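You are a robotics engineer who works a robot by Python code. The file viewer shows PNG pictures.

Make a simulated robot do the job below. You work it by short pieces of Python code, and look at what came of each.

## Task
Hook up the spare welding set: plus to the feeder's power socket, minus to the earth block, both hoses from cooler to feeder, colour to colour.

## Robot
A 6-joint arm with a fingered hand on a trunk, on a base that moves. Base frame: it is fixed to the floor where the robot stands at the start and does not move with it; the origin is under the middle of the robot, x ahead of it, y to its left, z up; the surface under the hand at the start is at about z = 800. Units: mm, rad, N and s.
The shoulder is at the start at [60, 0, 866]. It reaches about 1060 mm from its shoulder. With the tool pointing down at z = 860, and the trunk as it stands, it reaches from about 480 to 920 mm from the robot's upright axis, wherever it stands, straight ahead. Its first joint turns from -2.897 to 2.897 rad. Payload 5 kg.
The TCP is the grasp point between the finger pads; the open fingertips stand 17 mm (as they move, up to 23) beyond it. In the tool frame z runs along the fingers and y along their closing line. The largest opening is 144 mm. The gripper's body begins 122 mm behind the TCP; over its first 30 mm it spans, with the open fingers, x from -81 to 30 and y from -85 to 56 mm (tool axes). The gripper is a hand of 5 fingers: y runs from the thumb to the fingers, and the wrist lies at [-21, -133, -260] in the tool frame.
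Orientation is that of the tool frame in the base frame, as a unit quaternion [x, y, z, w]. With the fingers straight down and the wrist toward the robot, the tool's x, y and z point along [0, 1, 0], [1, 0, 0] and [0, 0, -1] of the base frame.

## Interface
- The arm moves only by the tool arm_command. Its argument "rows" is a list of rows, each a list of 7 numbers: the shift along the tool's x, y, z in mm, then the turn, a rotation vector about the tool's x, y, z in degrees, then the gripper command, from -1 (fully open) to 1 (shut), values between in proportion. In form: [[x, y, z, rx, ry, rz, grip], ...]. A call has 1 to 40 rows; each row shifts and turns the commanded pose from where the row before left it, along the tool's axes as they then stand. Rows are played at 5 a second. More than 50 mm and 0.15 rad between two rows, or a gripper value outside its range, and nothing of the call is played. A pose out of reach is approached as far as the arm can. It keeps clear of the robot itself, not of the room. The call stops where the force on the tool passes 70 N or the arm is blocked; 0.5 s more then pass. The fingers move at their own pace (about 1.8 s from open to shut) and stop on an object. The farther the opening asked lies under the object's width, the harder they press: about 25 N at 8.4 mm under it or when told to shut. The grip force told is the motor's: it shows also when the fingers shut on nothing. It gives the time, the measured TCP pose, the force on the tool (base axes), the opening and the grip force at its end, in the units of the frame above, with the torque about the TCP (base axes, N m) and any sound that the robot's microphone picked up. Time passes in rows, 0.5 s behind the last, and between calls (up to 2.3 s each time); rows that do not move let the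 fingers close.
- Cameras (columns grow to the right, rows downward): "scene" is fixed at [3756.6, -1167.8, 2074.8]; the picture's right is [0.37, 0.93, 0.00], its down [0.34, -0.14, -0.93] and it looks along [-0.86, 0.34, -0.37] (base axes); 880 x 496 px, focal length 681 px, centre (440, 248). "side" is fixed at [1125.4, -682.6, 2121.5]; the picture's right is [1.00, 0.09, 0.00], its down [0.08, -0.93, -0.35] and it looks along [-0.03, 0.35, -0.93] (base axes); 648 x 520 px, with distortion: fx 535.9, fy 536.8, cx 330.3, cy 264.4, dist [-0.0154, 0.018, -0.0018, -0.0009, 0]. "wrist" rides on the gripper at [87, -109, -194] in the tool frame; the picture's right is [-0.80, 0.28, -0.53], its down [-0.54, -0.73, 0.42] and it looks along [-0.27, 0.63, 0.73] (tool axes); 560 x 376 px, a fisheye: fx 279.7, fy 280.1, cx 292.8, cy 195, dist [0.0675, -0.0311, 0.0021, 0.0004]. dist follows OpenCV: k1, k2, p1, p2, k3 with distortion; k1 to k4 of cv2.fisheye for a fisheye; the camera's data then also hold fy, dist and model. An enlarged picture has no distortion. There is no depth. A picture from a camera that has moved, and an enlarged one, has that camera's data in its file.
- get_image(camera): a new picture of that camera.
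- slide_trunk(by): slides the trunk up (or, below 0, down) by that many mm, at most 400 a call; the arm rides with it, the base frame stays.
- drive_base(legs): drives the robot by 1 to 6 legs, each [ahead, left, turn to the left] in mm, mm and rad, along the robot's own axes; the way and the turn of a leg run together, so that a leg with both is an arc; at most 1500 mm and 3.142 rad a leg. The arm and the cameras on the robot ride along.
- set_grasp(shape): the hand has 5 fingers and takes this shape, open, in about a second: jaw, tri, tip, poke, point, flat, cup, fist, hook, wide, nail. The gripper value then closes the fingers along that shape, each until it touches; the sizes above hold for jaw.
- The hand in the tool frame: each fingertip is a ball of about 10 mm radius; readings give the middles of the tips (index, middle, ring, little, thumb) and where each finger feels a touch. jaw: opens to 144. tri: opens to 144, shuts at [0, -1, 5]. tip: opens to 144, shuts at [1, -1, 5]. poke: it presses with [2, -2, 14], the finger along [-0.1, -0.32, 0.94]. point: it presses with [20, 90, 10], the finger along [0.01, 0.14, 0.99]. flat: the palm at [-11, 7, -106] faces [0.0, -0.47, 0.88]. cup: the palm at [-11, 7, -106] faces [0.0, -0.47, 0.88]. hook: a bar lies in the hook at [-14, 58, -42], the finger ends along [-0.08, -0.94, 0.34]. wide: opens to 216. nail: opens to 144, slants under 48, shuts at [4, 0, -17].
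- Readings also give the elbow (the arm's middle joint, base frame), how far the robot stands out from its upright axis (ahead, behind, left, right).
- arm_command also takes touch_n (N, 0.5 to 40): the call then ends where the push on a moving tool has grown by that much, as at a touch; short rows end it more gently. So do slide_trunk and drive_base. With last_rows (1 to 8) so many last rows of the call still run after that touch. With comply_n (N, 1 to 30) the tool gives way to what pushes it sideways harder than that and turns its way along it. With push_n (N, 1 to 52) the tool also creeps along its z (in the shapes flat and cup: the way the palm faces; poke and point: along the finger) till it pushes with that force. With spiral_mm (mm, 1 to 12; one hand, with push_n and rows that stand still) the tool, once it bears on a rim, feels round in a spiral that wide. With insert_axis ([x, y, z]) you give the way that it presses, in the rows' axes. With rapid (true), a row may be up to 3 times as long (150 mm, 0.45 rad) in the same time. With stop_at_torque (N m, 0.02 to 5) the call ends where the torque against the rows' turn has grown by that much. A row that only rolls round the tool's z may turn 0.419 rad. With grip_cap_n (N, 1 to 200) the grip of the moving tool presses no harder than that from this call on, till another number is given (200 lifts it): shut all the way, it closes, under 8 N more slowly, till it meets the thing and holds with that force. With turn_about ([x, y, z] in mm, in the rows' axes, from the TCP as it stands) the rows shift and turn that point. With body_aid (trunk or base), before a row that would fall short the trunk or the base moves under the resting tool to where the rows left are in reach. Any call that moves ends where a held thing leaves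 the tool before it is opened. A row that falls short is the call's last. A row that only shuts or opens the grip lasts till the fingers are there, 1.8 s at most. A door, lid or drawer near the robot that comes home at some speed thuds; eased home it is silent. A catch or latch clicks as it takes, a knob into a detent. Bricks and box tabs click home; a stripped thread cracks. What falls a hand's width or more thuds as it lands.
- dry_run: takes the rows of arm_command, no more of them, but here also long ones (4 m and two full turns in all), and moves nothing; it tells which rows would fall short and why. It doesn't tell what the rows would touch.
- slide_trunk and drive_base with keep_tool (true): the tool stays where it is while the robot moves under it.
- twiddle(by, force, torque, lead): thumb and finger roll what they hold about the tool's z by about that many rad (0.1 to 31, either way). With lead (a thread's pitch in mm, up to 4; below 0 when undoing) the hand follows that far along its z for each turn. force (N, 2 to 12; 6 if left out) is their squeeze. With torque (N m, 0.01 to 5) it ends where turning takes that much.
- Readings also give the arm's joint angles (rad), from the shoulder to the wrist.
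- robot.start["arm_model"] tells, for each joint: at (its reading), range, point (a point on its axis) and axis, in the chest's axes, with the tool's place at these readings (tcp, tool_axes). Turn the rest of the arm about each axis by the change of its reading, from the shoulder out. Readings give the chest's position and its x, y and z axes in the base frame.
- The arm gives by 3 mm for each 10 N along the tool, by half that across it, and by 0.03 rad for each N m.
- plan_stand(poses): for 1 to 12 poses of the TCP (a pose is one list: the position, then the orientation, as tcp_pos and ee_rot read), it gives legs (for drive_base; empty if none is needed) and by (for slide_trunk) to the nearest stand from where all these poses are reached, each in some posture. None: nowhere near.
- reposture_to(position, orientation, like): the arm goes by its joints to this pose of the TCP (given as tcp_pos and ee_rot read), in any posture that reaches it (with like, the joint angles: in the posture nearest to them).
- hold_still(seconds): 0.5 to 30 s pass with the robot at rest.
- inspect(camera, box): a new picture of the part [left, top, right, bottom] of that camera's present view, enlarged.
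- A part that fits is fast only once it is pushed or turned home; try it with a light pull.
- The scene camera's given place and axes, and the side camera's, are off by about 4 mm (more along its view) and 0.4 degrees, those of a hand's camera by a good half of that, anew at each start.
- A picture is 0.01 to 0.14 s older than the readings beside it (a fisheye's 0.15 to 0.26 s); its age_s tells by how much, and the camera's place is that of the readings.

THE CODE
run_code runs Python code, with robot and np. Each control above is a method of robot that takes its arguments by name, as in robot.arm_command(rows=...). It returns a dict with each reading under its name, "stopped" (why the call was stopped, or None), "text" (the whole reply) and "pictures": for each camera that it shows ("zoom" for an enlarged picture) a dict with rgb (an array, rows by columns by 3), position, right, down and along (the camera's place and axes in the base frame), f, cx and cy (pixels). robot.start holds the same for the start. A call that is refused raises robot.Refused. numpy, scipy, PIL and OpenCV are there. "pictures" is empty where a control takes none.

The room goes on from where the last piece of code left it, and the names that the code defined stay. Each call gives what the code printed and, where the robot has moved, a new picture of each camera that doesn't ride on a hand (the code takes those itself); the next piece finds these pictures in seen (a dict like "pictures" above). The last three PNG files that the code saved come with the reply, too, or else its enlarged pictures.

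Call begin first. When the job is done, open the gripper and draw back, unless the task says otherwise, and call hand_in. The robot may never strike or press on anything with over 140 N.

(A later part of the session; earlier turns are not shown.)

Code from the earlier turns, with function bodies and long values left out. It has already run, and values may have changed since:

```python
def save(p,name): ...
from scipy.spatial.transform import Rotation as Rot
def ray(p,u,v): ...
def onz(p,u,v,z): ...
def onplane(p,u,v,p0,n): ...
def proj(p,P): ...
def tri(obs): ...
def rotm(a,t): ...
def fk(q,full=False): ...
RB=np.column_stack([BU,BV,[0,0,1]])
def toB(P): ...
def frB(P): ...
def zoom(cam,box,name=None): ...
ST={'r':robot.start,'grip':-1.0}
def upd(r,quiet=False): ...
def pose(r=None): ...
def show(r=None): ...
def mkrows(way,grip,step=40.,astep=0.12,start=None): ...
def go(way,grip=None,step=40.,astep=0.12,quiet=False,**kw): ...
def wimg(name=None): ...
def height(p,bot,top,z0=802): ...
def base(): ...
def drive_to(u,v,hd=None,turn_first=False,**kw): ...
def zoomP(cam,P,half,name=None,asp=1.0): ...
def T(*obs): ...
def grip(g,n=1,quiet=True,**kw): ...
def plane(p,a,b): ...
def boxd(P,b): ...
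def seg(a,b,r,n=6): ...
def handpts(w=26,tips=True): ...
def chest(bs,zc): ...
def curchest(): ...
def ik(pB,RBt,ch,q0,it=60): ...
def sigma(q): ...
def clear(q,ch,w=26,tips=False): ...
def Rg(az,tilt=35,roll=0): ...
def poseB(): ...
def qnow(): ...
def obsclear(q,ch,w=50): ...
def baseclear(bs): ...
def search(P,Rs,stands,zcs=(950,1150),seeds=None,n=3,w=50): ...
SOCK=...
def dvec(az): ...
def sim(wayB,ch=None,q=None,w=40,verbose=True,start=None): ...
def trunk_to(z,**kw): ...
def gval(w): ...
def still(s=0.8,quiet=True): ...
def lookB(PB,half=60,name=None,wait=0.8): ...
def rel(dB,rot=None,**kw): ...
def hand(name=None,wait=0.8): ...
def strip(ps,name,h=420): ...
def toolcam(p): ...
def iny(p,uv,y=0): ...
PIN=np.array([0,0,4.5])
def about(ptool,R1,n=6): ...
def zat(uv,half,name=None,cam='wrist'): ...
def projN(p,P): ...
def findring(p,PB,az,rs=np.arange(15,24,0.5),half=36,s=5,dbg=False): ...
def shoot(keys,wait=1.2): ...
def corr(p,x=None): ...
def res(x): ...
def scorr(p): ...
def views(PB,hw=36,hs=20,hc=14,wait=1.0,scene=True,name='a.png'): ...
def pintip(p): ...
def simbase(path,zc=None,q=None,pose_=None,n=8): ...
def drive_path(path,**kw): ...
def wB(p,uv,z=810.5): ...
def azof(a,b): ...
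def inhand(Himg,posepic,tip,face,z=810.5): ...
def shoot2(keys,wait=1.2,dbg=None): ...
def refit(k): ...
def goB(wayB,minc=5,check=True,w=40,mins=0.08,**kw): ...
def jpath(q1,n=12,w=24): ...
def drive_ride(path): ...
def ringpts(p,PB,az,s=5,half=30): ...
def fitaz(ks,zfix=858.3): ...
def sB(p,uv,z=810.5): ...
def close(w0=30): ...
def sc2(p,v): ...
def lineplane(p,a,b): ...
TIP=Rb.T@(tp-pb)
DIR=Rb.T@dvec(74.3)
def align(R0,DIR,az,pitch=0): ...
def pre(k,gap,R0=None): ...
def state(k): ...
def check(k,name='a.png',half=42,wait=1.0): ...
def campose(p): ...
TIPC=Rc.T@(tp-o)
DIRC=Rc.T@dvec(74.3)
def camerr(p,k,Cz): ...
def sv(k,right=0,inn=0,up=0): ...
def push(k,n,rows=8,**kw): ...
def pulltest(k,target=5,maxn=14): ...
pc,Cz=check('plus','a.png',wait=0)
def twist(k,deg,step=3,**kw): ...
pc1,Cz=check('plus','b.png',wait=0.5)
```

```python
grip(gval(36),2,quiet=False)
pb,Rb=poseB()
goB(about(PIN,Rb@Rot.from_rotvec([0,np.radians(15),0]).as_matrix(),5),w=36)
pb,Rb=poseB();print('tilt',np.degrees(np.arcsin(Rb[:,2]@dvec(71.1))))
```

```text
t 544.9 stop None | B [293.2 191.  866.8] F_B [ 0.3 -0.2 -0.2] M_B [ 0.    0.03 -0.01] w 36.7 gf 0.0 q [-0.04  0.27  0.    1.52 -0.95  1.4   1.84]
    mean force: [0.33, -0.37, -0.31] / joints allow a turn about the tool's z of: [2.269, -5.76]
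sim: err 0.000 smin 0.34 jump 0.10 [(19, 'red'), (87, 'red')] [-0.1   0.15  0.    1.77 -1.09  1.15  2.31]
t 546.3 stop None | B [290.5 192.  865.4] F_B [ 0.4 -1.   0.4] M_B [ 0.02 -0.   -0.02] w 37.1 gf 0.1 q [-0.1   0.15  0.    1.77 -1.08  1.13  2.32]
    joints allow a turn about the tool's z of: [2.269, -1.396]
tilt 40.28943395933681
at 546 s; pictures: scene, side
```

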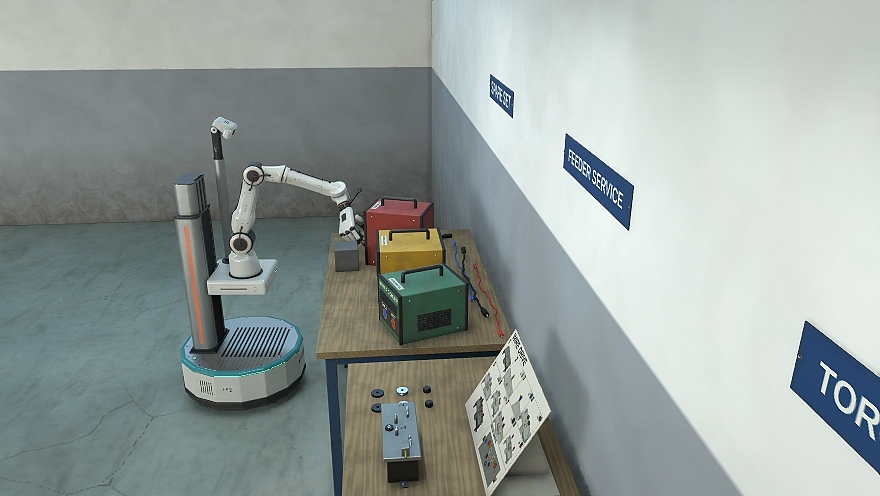

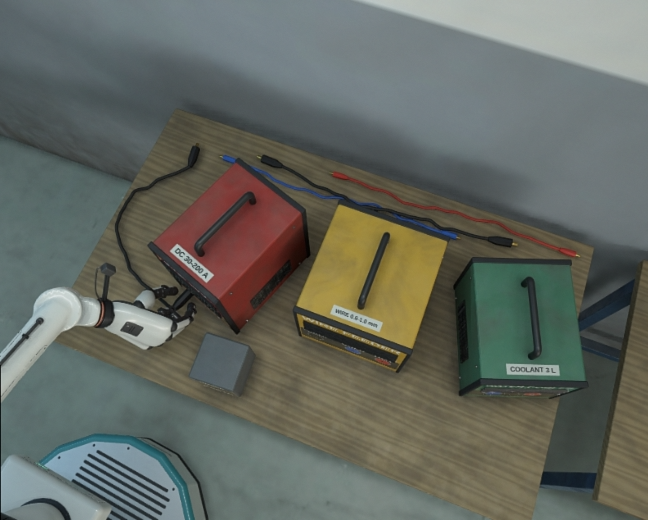

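```python
def centre_on(k,back=26):
    pb,Rb=poseB();c=np.array(SOCK[k][0])-dvec(SOCK[k][1])*back;d=c-(pb+Rb@PIN);print('  centre',d.round(1));rel(d,quiet=True)
def settip(k,L=16):
    global TIP,DIR
    pb,Rb=poseB();DIR=Rb.T@dvec(SOCK[k][1]);TIP=Rb.T@(np.array(SOCK[k][0])-pb)+DIR*L
centre_on('plus');still(0.5);settip('plus')
Ha=hand(wait=0.5)
close(30);Hb=hand(wait=0.5)
for i in range(5):
    r=twist('plus',10,step=2,stop_at_torque=0.25)
    if r['stopped']: break
Hd=hand(wait=0.5)
strip([Ha,Hb,Hd],'a.png')
```

```text
centre [ 0.4  1.2 -3.6]
t 550.8 stop None | B [291.7 194.  861.9] F_B [ 2.  -0.6 -0.1] M_B [-0.03  0.   -0.04] w 18.4 gf 25.0 q [-0.1   0.16  0.    1.77 -1.08  1.13  2.32]
    mean force: [0.74, -0.74, 0.17] / touch: [[0.9, 12.1, 6.2], -, -, -, [1.6, -10.6, 2.3]] / joints allow a turn about the tool's z of: [2.269, -1.396]
  twist 9.7 M -0.03 -0.0 None []
   tip right/in/up [ 0.1 16.8  0. ] F [ 1.  -0.3  0.3]
  twist 10.0 M -0.03 -0.05 None []
   tip right/in/up [ 0.7 16.9 -0.1] F [-0.3  0.5 -0.3]
  twist 10.1 M -0.03 -0.04 None []
   tip right/in/up [ 0.6 16.8 -0.1] F [1.3 1.1 0.3]
  twist 10.2 M -0.04 -0.02 None []
   tip right/in/up [ 0.9 16.8  1.1] F [-0.4 -0.5  0.1]
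  twist 9.8 M -0.04 -0.02 None []
   tip right/in/up [-0.  15.9 -1.3] F [-1.7 -1.2 -0.2]
at 561 s; pictures: scene, side, a.png
```

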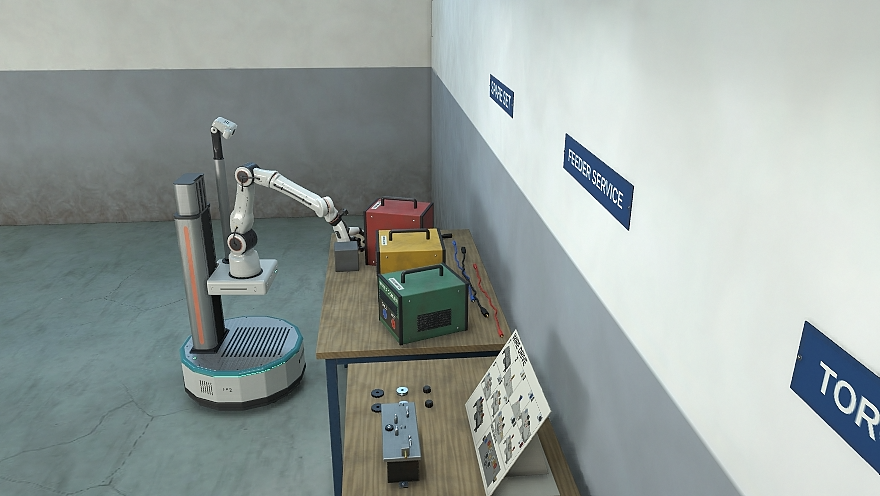

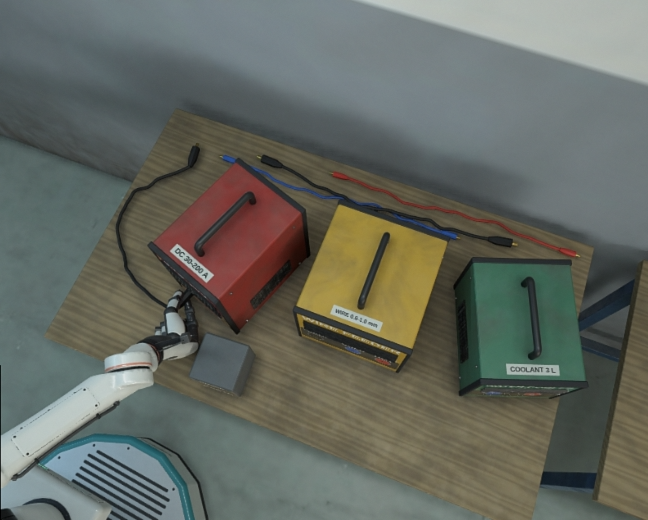

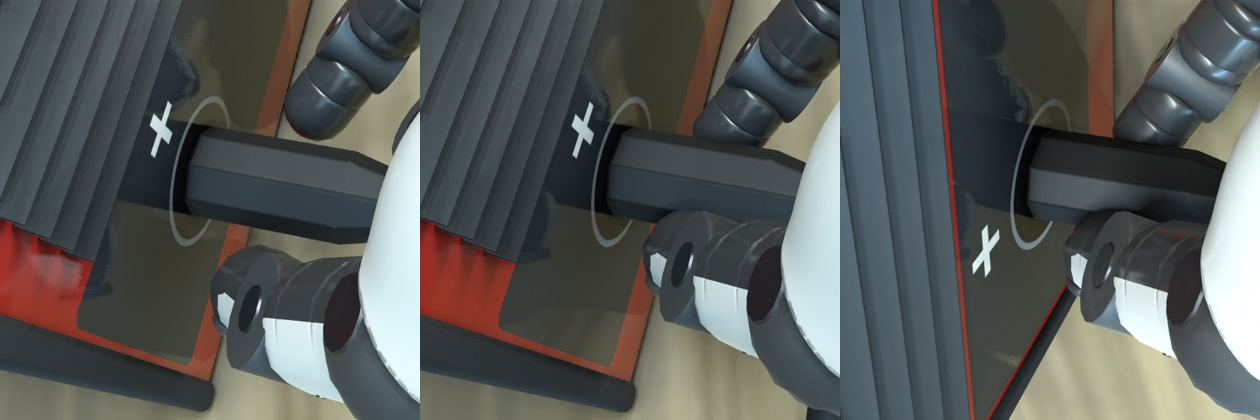

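```python
def stroke(k,deg=45):
    grip(gval(38),2);twist(k,-deg,step=6);centre_on(k);still(0.5);settip(k);close(30)
    for i in range(3):
        r=twist(k,deg/3,step=2.5,stop_at_torque=0.25)
        if r['stopped']: return r
for j in range(3):
    if stroke('plus'): break
Hd=hand('a.png',wait=0.5)
```

```text
twist -44.8 M -0.03 0.01 None []
   tip right/in/up [ 0.5 16.3  0.6] F [-0.8 -0.7  0. ]
  centre [-1.4 -0.5 -0.6]
t 569.6 stop None | B [291.9 192.7 860.5] F_B [ 1.2 -2.  -0.6] M_B [-0.04 -0.   -0.03] w 16.2 gf 24.6 q [-0.06  0.13  0.    1.78 -0.96  1.06  2.29]
    mean force: [0.32, -1.64, 0.07] / touch: [[1.0, 11.0, 6.1], -, -, -, [1.9, -10.9, 3.8]] / joints allow a turn about the tool's z of: [2.443, -1.222]
  twist 14.6 M -0.03 -0.03 None []
   tip right/in/up [ 1.7 15.4  1.2] F [ 1.5  0.7 -0.7]
  twist 15.2 M -0.05 -0.05 None []
   tip right/in/up [ 1.7 15.6  1.4] F [ 0.7 -1.9 -0.2]
  twist 14.8 M -0.1 -0.05 None []
   tip right/in/up [ 0.2 14.8  0.3] F [ 1.  -2.2  0.4]
  twist -44.7 M -0.01 0.01 None []
   tip right/in/up [-0.9 16.2  0.1] F [ 0.2 -0.8  0.2]
  centre [ 0.5 -0.5  1.1]
t 583.9 stop None | B [290.3 190.3 860.3] F_B [-1.3 -5.6  0.9] M_B [-0.21  0.13 -0.18] w 15.6 gf 25.3 q [-0.06  0.14  0.    1.78 -0.97  1.07  2.3 ]
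    mean force: [-0.83, -2.13, -0.09] / touch: [[6.0, 11.5, 7.3], -, -, -, [3.3, -10.1, 3.8]] / joints allow a turn about the tool's z of: [2.443, -1.222]
  twist 14.7 M -0.14 -0.11 None []
   tip right/in/up [-1.7 15.6  0.6] F [-3.5 -0.  -1. ]
  twist 14.8 M -0.06 -0.08 None []
   tip right/in/up [-0.1 15.4  0.1] F [-3.8 -0.2 -0.5]
  twist 15.4 M -0.02 -0.04 None []
   tip right/in/up [-0.5 17.2  0.3] F [-2.2 -1.4  1.3]
  twist -45.0 M 0.01 0.0 None []
   tip right/in/up [ 0.8 17.1 -0.4] F [ 0.  -0.6  1.3]
  centre [-1.4 -0.4 -0.8]
t 600.0 stop None | B [290.6 193.7 861.9] F_B [2.7 2.5 0.1] M_B [-0.02 -0.01 -0.02] w 17.9 gf 25.3 q [-0.06  0.13  0.    1.78 -0.97  1.06  2.29]
    mean force: [0.34, 0.17, -0.03] / touch: [[0.8, 12.1, 5.5], -, -, -, [0.5, -10.5, 3.2]] / joints allow a turn about the tool's z of: [2.443, -1.222]
  twist 14.9 M -0.03 -0.07 None []
   tip right/in/up [-0.3 15.2 -1. ] F [-0.9  2.8  0. ]
  twist 14.9 M -0.05 0.01 None []
   tip right/in/up [ 0.4 14.6 -0.8] F [-0.6 -0.5 -1. ]
  twist 15.1 M 0.05 -0.01 None []
   tip right/in/up [-0.4 14.6 -0.3] F [-2.  -0.8  1.1]
at 606 s; pictures: scene, side, a.png
```

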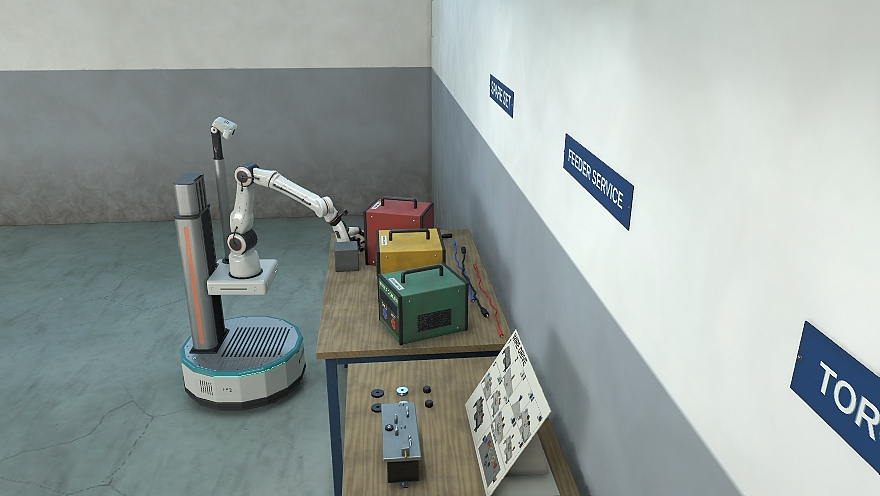

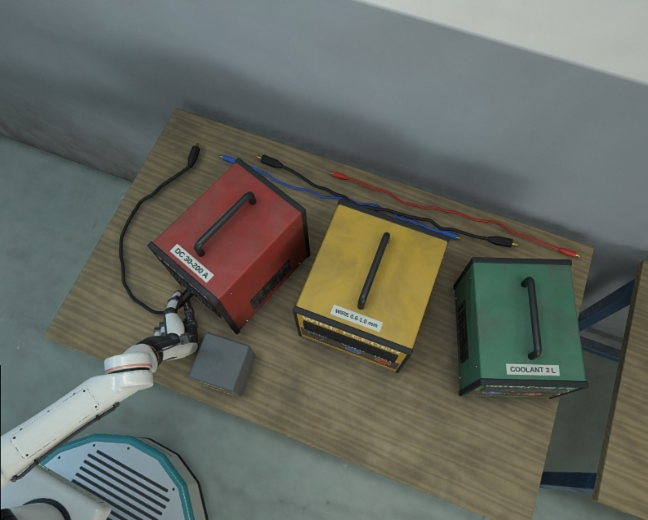

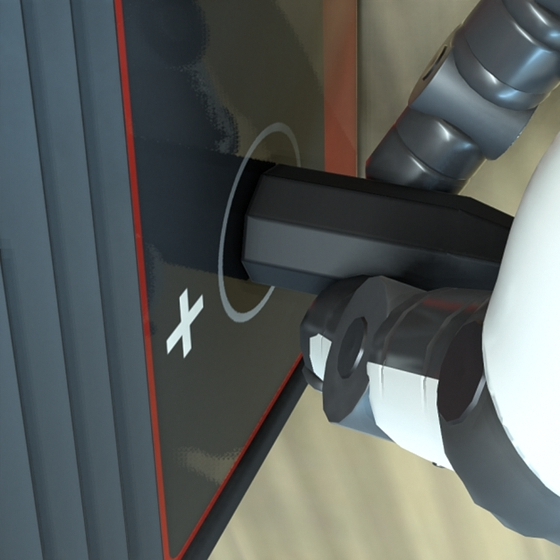

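```python
def axF(k,wait=0.5):
    r=still(wait);return float(RB.T@np.array(r['mean force'])@dvec(SOCK[k][1]))
def toF(k,target,tol=1.5,n=6,c=0.33):
    log=[]
    for i in range(n):
        F=axF(k);pb,Rb=poseB();log.append((round(F,1),round(float((pb+Rb@TIP-np.array(SOCK[k][0]))@dvec(SOCK[k][1])),1)))
        if abs(F-target)<tol: break
        r=rel(sv(k,0,float(np.clip((F-target)*c,-4,4)),0),quiet=True,step=1.5)
        h=[l for l in r['text'].split('\n') if 'heard' in l]
        if h: log.append(h)
    print('  toF',target,log)
toF('plus',-14);toF('plus',5);toF('plus',-1)
def letgo(k,w=44,back=70):
    grip(gval(w),2)
    pb,Rb=poseB();goB([(pb-Rb[:,2]*back,Rb)],w=w,step=15,quiet=True)
letgo('plus')
pb,Rb=poseB()
goB([([260,100,1000],Rg(80,35))],w=44)
pc,Cz=check('plus','a.png',half=30)
```

```text
toF -14 [(-0.4, 14.6), (-7.2, 15.3), (-12.9, 14.8)]
  toF 5 [(-13.5, 14.8), (-3.7, 15.1), (1.8, 14.4), (4.3, 14.1)]
  toF -1 [(4.7, 14.1), (1.1, 14.4), (0.7, 14.7), (-1.1, 15.0)]
Traceback (most recent call last):
  File "code79", line 17, in <module>
    letgo('plus')
    ~~~~~^^^^^^^^
  File "code79", line 16, in letgo
    pb,Rb=poseB();goB([(pb-Rb[:,2]*back,Rb)],w=w,step=15,quiet=True)
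                  ~~~^^^^^^^^^^^^^^^^^^^^^^^^^^^^^^^^^^^^^^^^^^^^^^^
  File "code58", line 5, in goB
    assert s['e']<0.01 and s['c']>=minc and s['jump']<0.7 and s['s']>mins,('unsafe',s)
           ^^^^^^^^^^^^^^^^^^^^^^^^^^^^^^^^^^^^^^^^^^^^^^^^^^^^^^^^^^^^^^
AssertionError: ('unsafe', {'e': 8.668565397277576e-06, 's': np.float64(0.305831437501173), 'jump': np.float64(0.04719752753019657), 'c': -8, 'q': array([ 0.434, -0.021,  0.   ,  1.956,  0.324,  0.935,  1.385])})
at 618 s; pictures: scene, side
```

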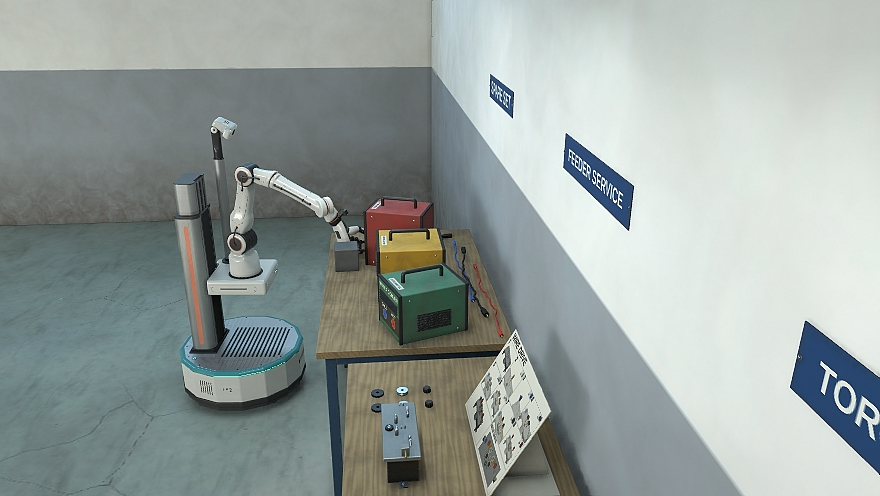

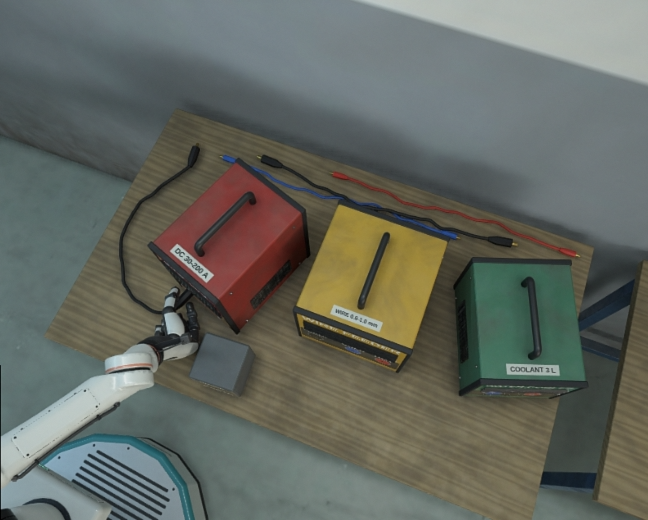

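```python
twist('plus',-50,step=6)
letgo('plus')
goB([([260,100,1000],Rg(80,35))],w=44)
pc,Cz=check('plus','a.png',half=30)
Zs=zoom('side',[165,130,225,178],'b.png')
```

```text
twist -50.0 M 0.02 -0.02 None []
   tip right/in/up [-0.5 14.8 -0.4] F [ 0.3 -0.2 -0.1]
sim: err 0.000 smin 0.37 jump 0.10 [(81, 'earth'), (178, 'red')] [-0.23 -0.13  0.    1.78 -1.28  1.5   1.84]
t 624.6 stop None | B [258.2  99.4 999.8] F_B [-0.2 -0.7 -0.5] M_B [0.   0.02 0.  ] w 45.3 gf 0.1 q [-0.23 -0.12  0.    1.78 -1.29  1.51  1.83]
    joints allow a turn about the tool's z of: [2.269, -1.222]
   socket by z [ 0.5 -0.6  0. ] by radius [-0.4 -1.5  2.1] score 43
   tip right/in/up [ -6.4 -84.9 133.8] F [ 0.3 -0.1  0.3]
at 626 s; pictures: scene, side, a.png, b.png
```

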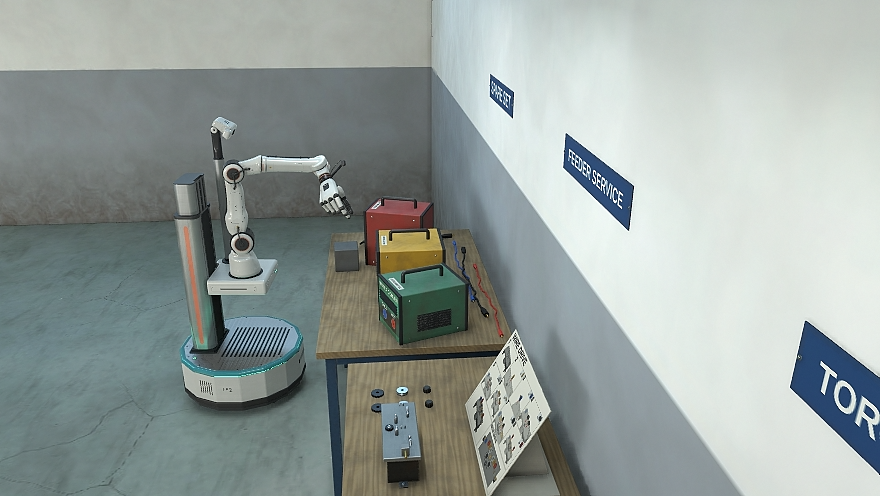

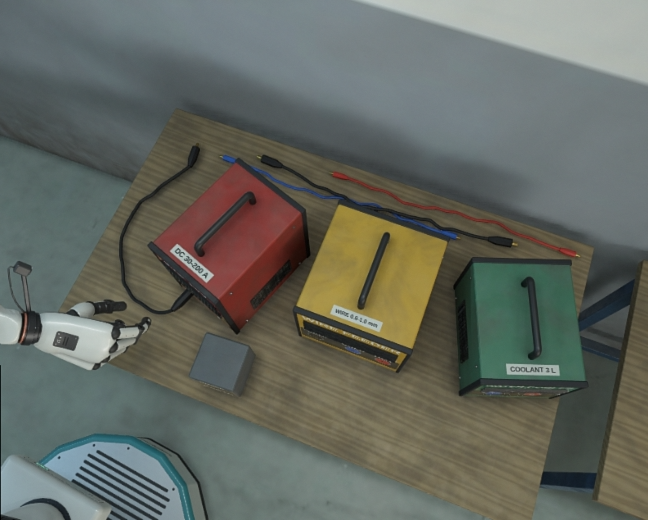

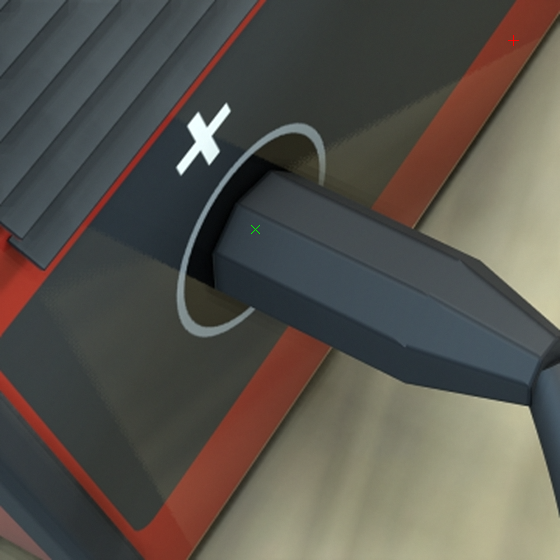

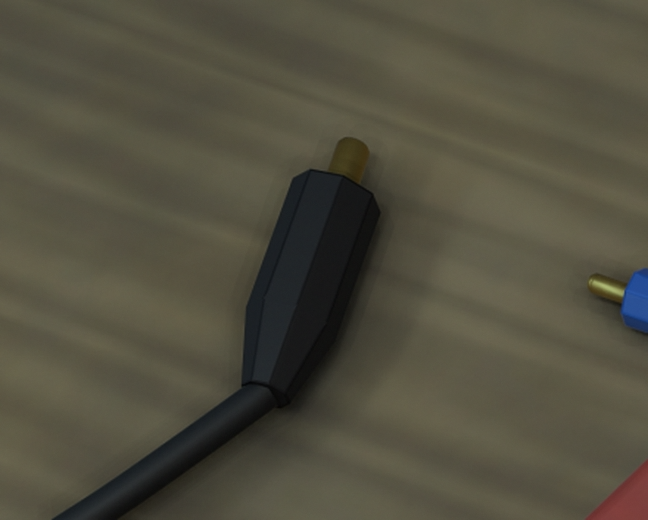

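```python
b=sB(Zs,(336,192));c=sB(Zs,(266,394));az=azof(b,c);print(b,az)
trunk_to(1120)
drive_ride([[-150,-480,60],[-370,-40,50]])
def descend(b,az,tilt=25,back=26,w=56,roll=0,hover=None,name='a.png'):
    Pg=b-dvec(az)*back;Rk=Rg(az,tilt,roll);grip(gval(w),2)
    way=([] if hover is None else [(hover,Rk)])+[([Pg[0],Pg[1],880],Rk),([Pg[0],Pg[1],828],Rk)]
    goB(way,w=w,step=25)
    goB([([Pg[0],Pg[1],811],Rk)],step=1.5,touch_n=2,check=False)
    return lookB(Pg,55,name)
Zw=descend(b,az,tilt=28,hover=[100,520,1100])
```

```text
[106.384 618.719 810.5  ] 99.35536003630774
t 629.5 stop None | B [ 257.9   99.8 1279.6] F_B [-0.2  0.5 -0.3] M_B [-0.01 -0.   -0.02] w 45.3 gf 0.1 q [-0.23 -0.12  0.    1.78 -1.29  1.5   1.84]
   chest 1120.0
t 632.9 stop None | B [ 201.7   22.1 1279.6] F_B [ 0.6 -0.7 -0.2] M_B [ 0.04 -0.02 -0.02] w 45.3 gf 0.0 q [-0.23 -0.12  0.    1.78 -1.28  1.5   1.83]
   base [-150.6 -476.7   59.9]
t 636.5 stop None | B [  60.2  393.1 1280.3] F_B [0.3 0.3 0. ] M_B [ 0.01 -0.03  0.  ] w 45.3 gf 0.0 q [-0.23 -0.12  0.    1.78 -1.28  1.5   1.83]
   base [-377.   -40.9   50.2]
sim: err 0.189 smin 0.05 jump 0.36 [(32, 'bench'), (151, 'bench')] [-0.03  0.74  0.    1.76 -2.43  0.22  3.  ]
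Traceback (most recent call last):
  File "code81", line 11, in <module>
    Zw=descend(b,az,tilt=28,hover=[100,520,1100])
  File "code81", line 8, in descend
    goB(way,w=w,step=25)
    ~~~^^^^^^^^^^^^^^^^^
  File "code58", line 5, in goB
    assert s['e']<0.01 and s['c']>=minc and s['jump']<0.7 and s['s']>mins,('unsafe',s)
           ^^^^^^^^^^^^^^^^^^^^^^^^^^^^^^^^^^^^^^^^^^^^^^^^^^^^^^^^^^^^^^
AssertionError: ('unsafe', {'e': 0.18910793823181185, 's': np.float64(0.04670908661370775), 'jump': np.float64(0.35997741331287236), 'c': 32, 'q': array([-0.029,  0.743,  0.   ,  1.758, -2.435,  0.219,  3.002])})
at 637 s; pictures: scene, side
```

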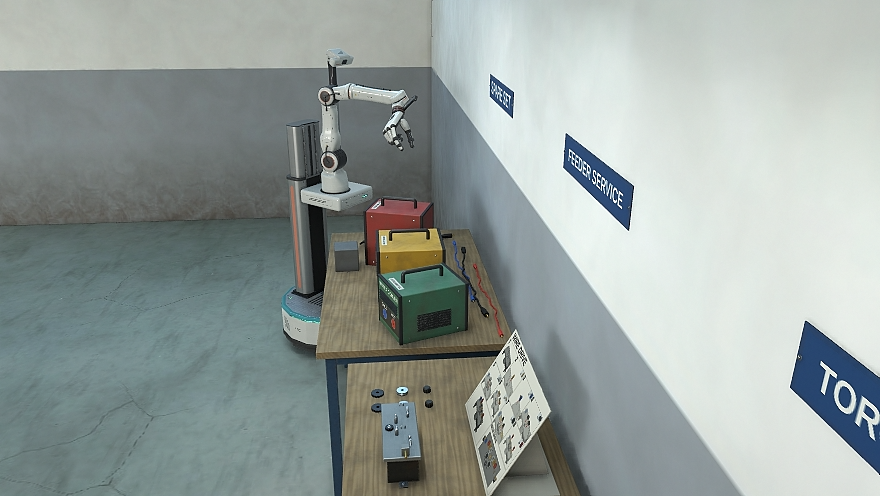

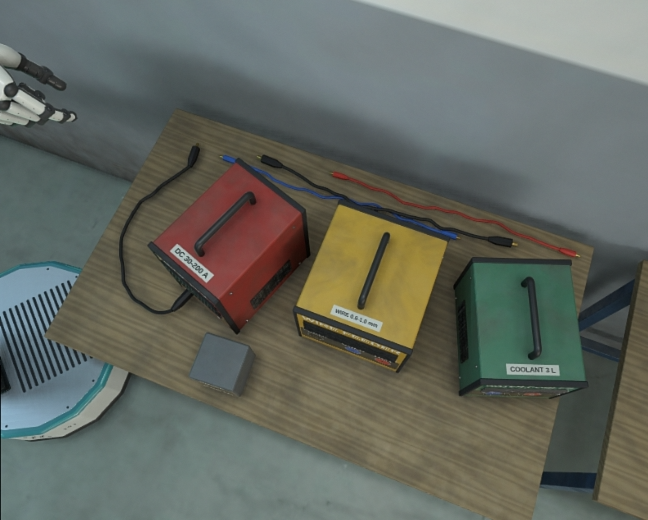

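```python
goB([([100,520,1150],Rg(90,28))],w=56)
trunk_to(860,keep_tool=True)
Zw=descend(b,az,tilt=28)
```

```text
sim: err 0.000 smin 0.22 jump 0.16 [(185, 'red'), (319, 'red')] [-0.02  0.12  0.    1.79 -0.64  0.61  1.23]
t 639.8 stop None | B [ 101.8  518.8 1149.7] F_B [0.1 0.8 0.1] M_B [-0.02 -0.01  0.  ] w 55.0 gf 0.0 q [-0.02  0.11  0.    1.8  -0.65  0.61  1.25]
    joints allow a turn about the tool's z of: [1.92, -0.349]
t 644.0 stop None | B [ 100.5  519.5 1150.5] F_B [ 0.8 -0.2 -0.8] M_B [-0.03 -0.04  0.01] w 55.0 gf 0.1 q [-0.02  0.18  0.    1.07 -0.64  1.35  0.7 ]
   chest 860.7
sim: err 0.000 smin 0.17 jump 0.09 [(39, 'bench'), (150, 'bench')] [-0.03  0.34  0.    1.66 -0.47  0.45  1.07]
t 648.0 stop None | B [110.9 591.  829. ] F_B [-0.3 -0.5  0.7] M_B [ 0.02 -0.03  0.03] w 55.0 gf 0.0 q [-0.03  0.33  0.    1.66 -0.48  0.45  1.08]
    joints allow a turn about the tool's z of: [1.571, -0.175]
t 650.3 stop stopped in row 9: the force on the tool changed by as much as was asked; the commanded pose now lies on the row's line, as far along as the tool got | B [110.2 593.1 818.3] F_B [ 0.  -0.5  1.4] M_B [-0.    0.04  0.  ] w 55.3 gf 0.0 q [-0.03  0.35  0.    1.67 -0.49  0.43  1.1 ]
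    touch: [-, -, -, -, [-8.6, -42.2, 16.2]] / joints allow a turn about the tool's z of: [1.571, -0.175] / stopped in row 9: the force on the tool changed by as much as was asked; the commanded pose now lies on the row's line, as far along as the tool got
at 651 s; pictures: scene, side, a.png
```

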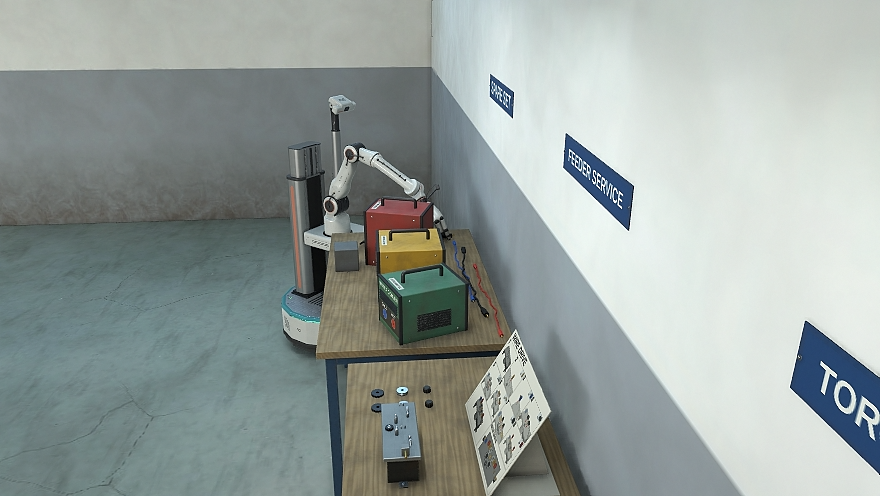

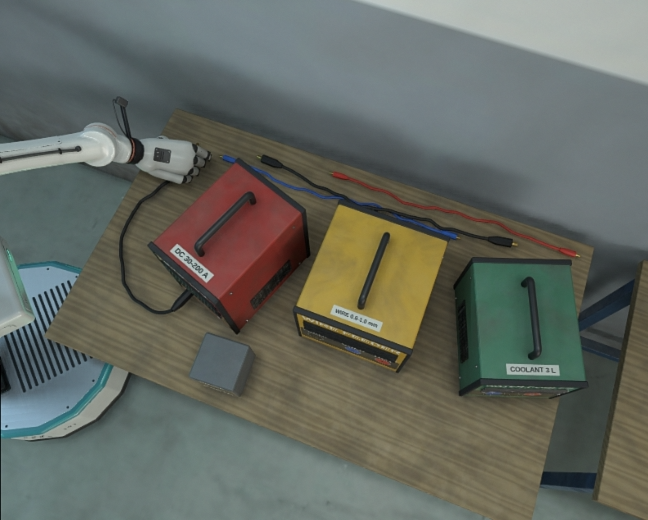

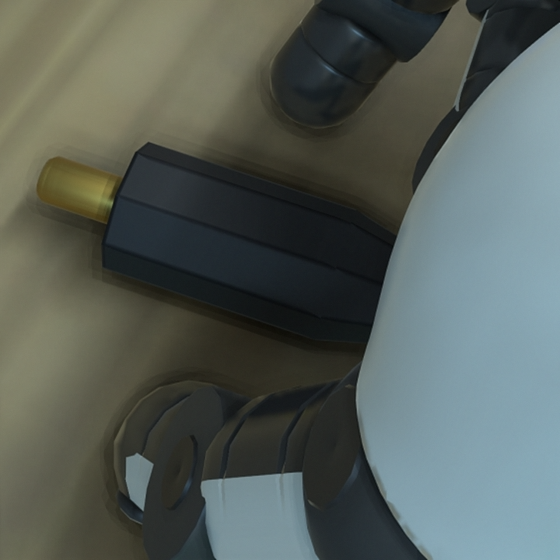

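```python
pb,Rb=Zw['pose'];print(Rb.T@(wB(Zw,(125,206))-pb),azof(wB(Zw,(40,179)),wB(Zw,(125,206))))
close()
H0=hand(wait=0.5)
p,R=poseB()
goB([(p+[0,0,40],R),([100,480,940],Rg(95,35)),([100,230,1000],Rg(90,38))],step=20,astep=0.07,w=24,minc=-5)
path=[[-340,-200,55],[-150,-400,70],[200,-520,90]]
q,em,bc=simbase(path);assert em<0.01 and bc>10
drive_path(path,keep_tool=True)
H1=hand(wait=0.5);strip([H0,H1],'a.png')
```

```text
[22.301 -0.842 21.319] 99.7475358569912
t 654.3 stop None | B [110.5 591.9 819. ] F_B [-0.5 -0.4  0.2] M_B [ 0.01 -0.01 -0.02] w 22.9 gf 25.0 q [-0.03  0.34  0.    1.67 -0.49  0.43  1.11]
    mean force: [-0.2, 0.02, 0.03] / touch: [[1.6, 11.9, 4.7], -, -, -, [1.1, -9.8, 3.1]] / joints allow a turn about the tool's z of: [1.571, -0.175]
sim: err 0.000 smin 0.18 jump 0.11 [(50, 'bench'), (161, 'bench')] [ 0.72 -0.42  0.    2.1   0.39  0.86 -0.15]
t 660.4 stop None | B [102.5 230.4 999.2] F_B [-0.9  0.9 -1.2] M_B [ 0.03  0.01 -0.02] w 22.7 gf 25.1 q [ 0.72 -0.4   0.    2.1   0.4   0.86 -0.15]
    touch: [[2.8, 11.8, 5.1], -, -, -, [1.4, -9.9, 2.9]] / joints allow a turn about the tool's z of: [2.443, -1.92]
simbase err 0.000 s 0.19 jump 0.18 baseclear 70 [-0.42  0.33  0.    1.32 -1.34  1.56  1.92]
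t 665.5 stop None | B [102.8 231.2 998.2] F_B [-0.2 -0.1 -1. ] M_B [ 0.01 -0.01 -0.02] w 22.7 gf 25.0 q [ 0.31 -0.31  0.    2.02 -0.1   0.63  0.68]
    touch: [[2.6, 12.1, 4.3], -, -, -, [2.2, -10.6, 3.3]]
   base [-334.8 -202.6   54.5]
t 673.8 stop None | B [102.1 230.3 998. ] F_B [-0.2  0.3 -0.4] M_B [-0.03  0.02 -0.01] w 22.7 gf 25.0 q [-0.1  -0.12  0.    1.84 -0.96  0.91  1.68]
    touch: [[3.3, 11.5, 5.1], -, -, -, [2.2, -9.6, 2.8]]
   base [-145.5 -399.1   70.5]
t 684.4 stop None | B [101.6 230.5 998.2] F_B [-0.5  0.6  0.1] M_B [-0.02 -0.01 -0.01] w 21.4 gf 25.3 q [-0.41  0.32  0.    1.33 -1.34  1.56  1.91]
    touch: [[2.1, 13.5, 4.3], -, -, -, [1.5, -8.8, 3.2]]
   base [ 193.7 -522.3   89.8]
at 685 s; pictures: scene, side, a.png
```

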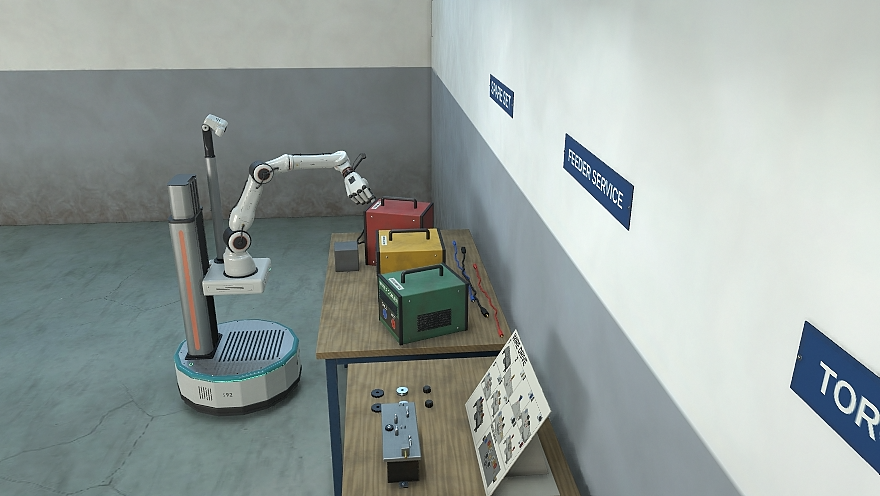

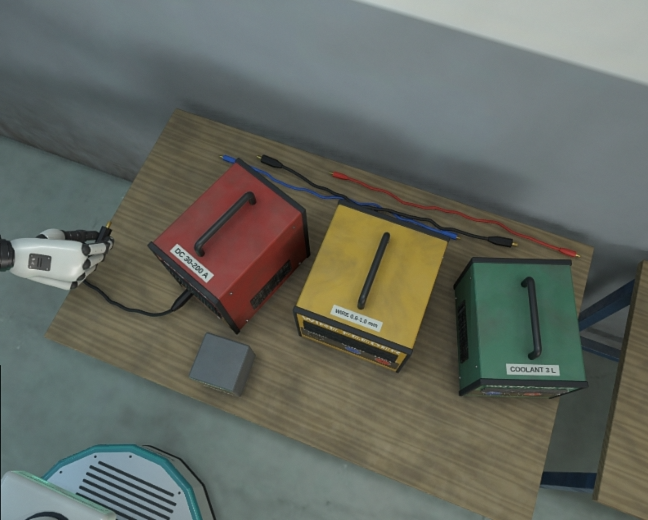

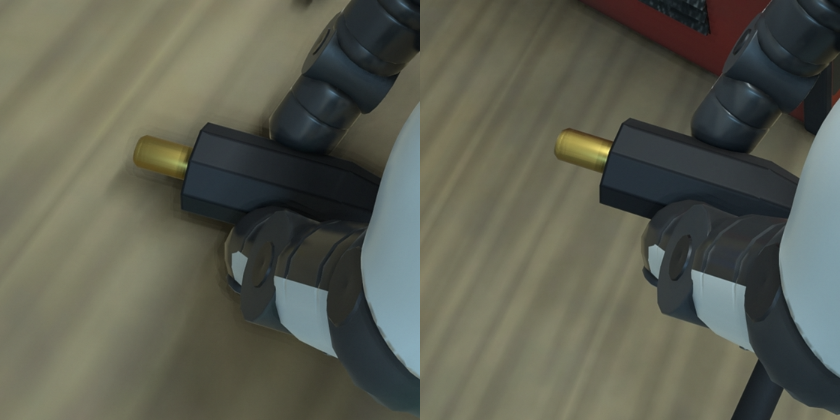

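```python
goB([([200,60,1010],Rg(90,35)),([380,-20,1010],Rg(90,33))],step=20,astep=0.07,w=24,quiet=True)
drive_path([[620,-560,90]],keep_tool=True)
goB([([560,-10,985],Rg(90,30)),([628,60,930],Rg(90,28)),([629,135,866],Rg(90,28))],step=15,astep=0.07,w=24,touch_n=5)
def measure_views(half=30):
    H=hand('a.png',wait=1.0);pb,Rb=H['pose'];Zs=zoomP('side',frB(pb+Rb@[22,0,18]),half,'b.png',648/520);return H,Zs
H,Zs=measure_views(24)
```

```text
t 698.5 stop None | B [ 360.4  -11.  1011.2] F_B [ 0.3 -0.5 -0.4] M_B [-0.   -0.02 -0.02] w 21.9 gf 24.7 q [-0.88  0.17  0.    1.47 -1.54  2.12  1.88]
    touch: [[1.5, 11.5, 5.1], -, -, -, [-0.7, -10.2, 3.6]]
   base [ 619.8 -556.4   89.6]
sim: err 0.000 smin 0.32 jump 0.08 [(65, 'earth'), (92, 'earth')] [-0.25  0.21  0.    1.74 -1.22  1.29  2.  ]
t 716.1 stop None | B [631.8 136.8 866.7] F_B [-0.8  0.1 -2.2] M_B [ 0.02 -0.04  0.01] w 21.1 gf 25.5 q [-0.24  0.2   0.    1.74 -1.22  1.28  2.  ]
    touch: [[1.1, 11.1, 4.9], -, -, -, [0.3, -11.2, 3.0]] / joints allow a turn about the tool's z of: [2.269, -1.222]
at 717 s; pictures: scene, side, a.png, b.png
```

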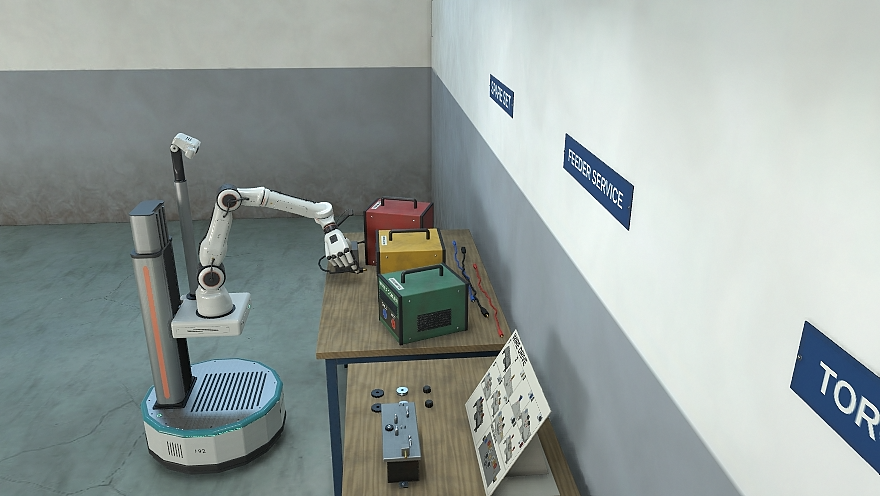

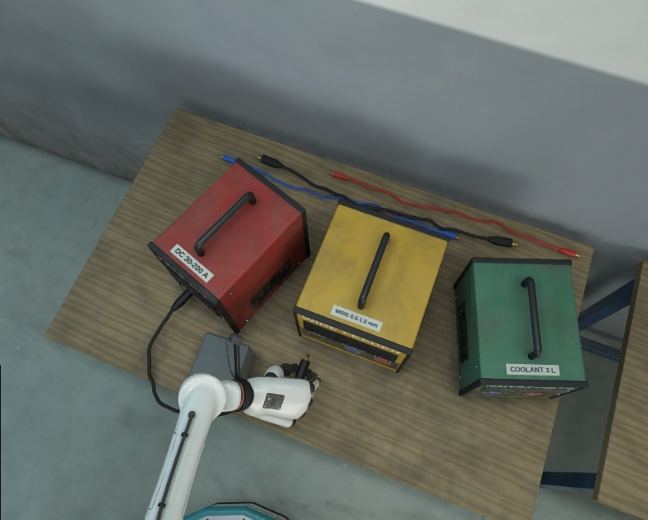

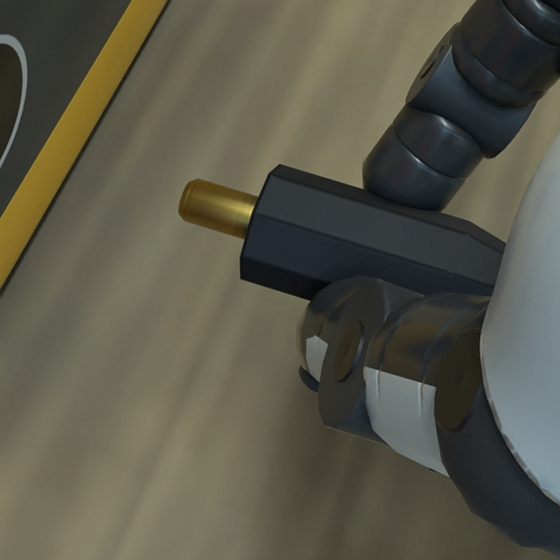

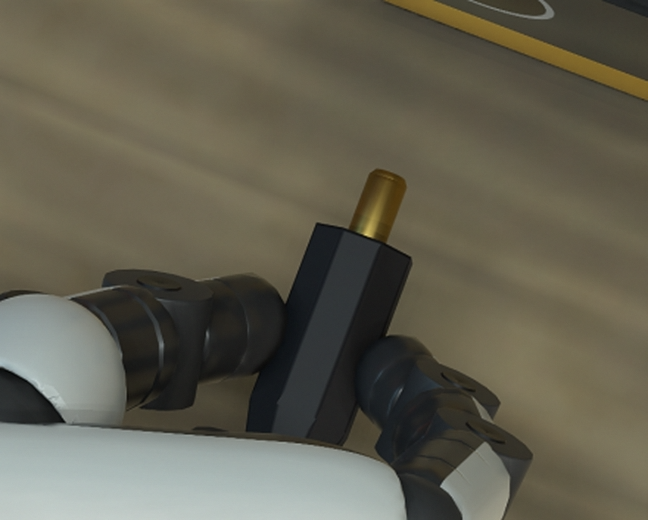

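```python
def setplug(H,Zs,wt,wf,st,sf,wl,sl,zc=None):
    global TIP,DIR,TIPC,DIRC
    Hc=corr(H);pb,Rb=H['pose'];S_=sc2(Zs,pb[1]+30)
    tp,e1=T((Hc,*wt),(S_,*st));fc,e2=T((Hc,*wf),(S_,*sf));d0=(tp-fc)/np.linalg.norm(tp-fc)
    d=np.cross(lineplane(Hc,*wl),lineplane(S_,*sl));d/=np.linalg.norm(d);d*=np.sign(d@d0)
    f=lambda d:(round(azof(d,0*d),1),np.degrees(np.arcsin(d[2])).round(1))
    print('tip',tp,e1,'face',fc,e2,'L',np.linalg.norm(tp-fc).round(1),'az/pitch pts',f(d0),'lines',f(d))
    d=0.3*d0+0.7*d;d/=np.linalg.norm(d)
    TIP=Rb.T@(tp-pb);DIR=Rb.T@d;o,Rc=campose(Hc);TIPC=Rc.T@(tp-o);DIRC=Rc.T@d
    print('TIP',TIP.round(1),'DIR',DIR.round(3),'tilt',np.degrees(np.arctan2(DIR[2],DIR[0])).round(1))
setplug(H,Zs,(183,200),(260,222),(389,173),(365,240),((257,218),(455,272)),((346,232),(276,428)))
def approach(k,gap=6,R0=None,**kw):
    P1,R1=pre(k,20,R0);P2,_=pre(k,gap,R0)
    goB([(P1,R1),(P2,R1)],step=8,astep=0.06,w=24,**kw)
    pc,Cz=check(k);return camerr(pc,k,Cz)
e=approach('power')
```

```text
tip [629.7 181.7 857.4] [0.1, 0.1] face [630.3 165.7 857.4] [0.4, 0.4] L 16.0 az/pitch pts (92.1, np.float64(0.0)) lines (92.4, np.float64(-1.2))
TIP [35.4 -2.1 29.2] DIR [ 0.876 -0.041  0.481] tilt 28.8
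sim: err 0.000 smin 0.34 jump 0.11 [(43, 'yel'), (89, 'red')] [-0.24  0.33  0.    1.58 -1.23  1.32  1.99]
t 718.7 stop None | B [629.5 175.5 865.5] F_B [-0.2  0.9 -0.4] M_B [-0.06 -0.04  0.01] w 21.1 gf 24.7 q [-0.24  0.32  0.    1.6  -1.23  1.32  2.  ]
    touch: [[1.1, 10.6, 4.4], -, -, -, [1.0, -11.0, 3.4]] / joints allow a turn about the tool's z of: [2.269, -1.222]
   socket by z [ 1.1 -0.7  0. ] by radius [ 0.2 -1.2  1.6] score 57
   tip right/in/up [-0.9 -7.3 -0.4] F [ 0.1 -0.3 -1.1]
   by camera: right/in/up [-1.7 -6.9 -1. ] yaw 0.0 pitch 0.2 tip px [283. 253.]
at 720 s; pictures: scene, side, a.png
```

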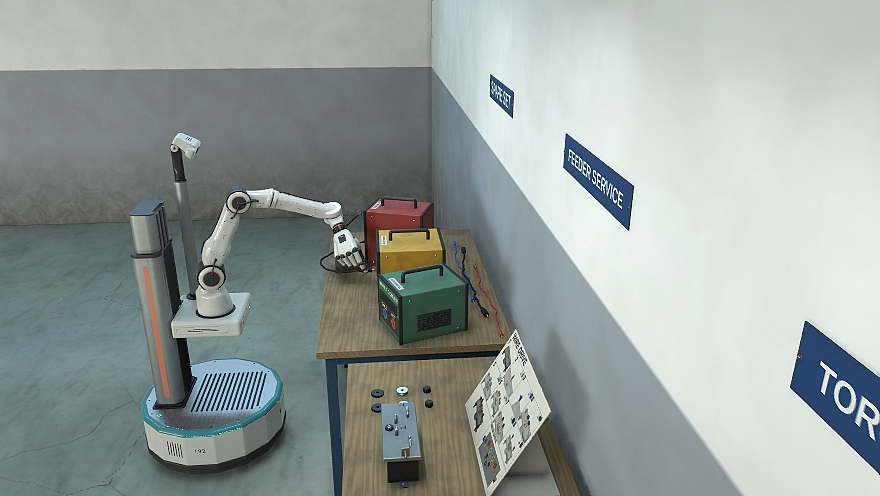

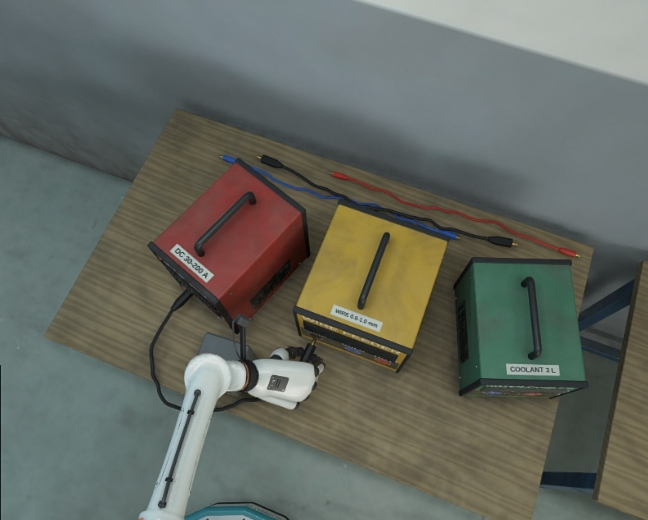

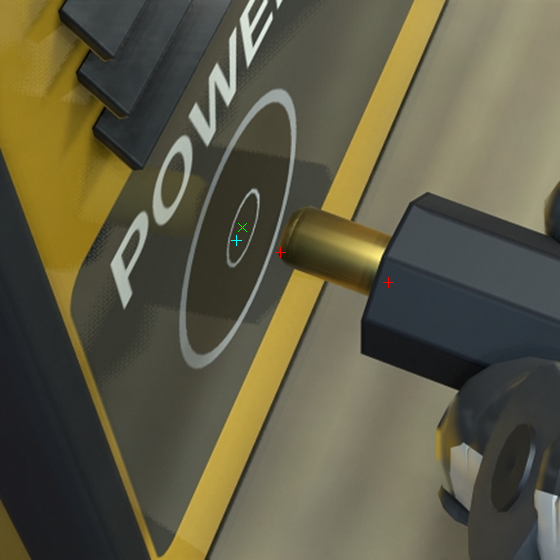

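```python
H,Zs=measure_views(24);Zc=zoomP('scene',frB(poseB()[0]),14,'c.png',1.2);show()
```

```text
t 720.7 stop None | B [629.4 175.5 865.8] F_B [-0.1 -0.1 -1.8] M_B [ 0.01 -0.02  0.04] w 21.8 gf 25.1 q [-0.24  0.32  0.    1.6  -1.23  1.32  2.  ]
    mean force: [0.2, -0.12, -0.76] / touch: [[1.1, 10.9, 3.3], -, -, -, [0.7, -11.6, 3.1]]
at 721 s; pictures: scene, side, a.png, b.png, c.png
```

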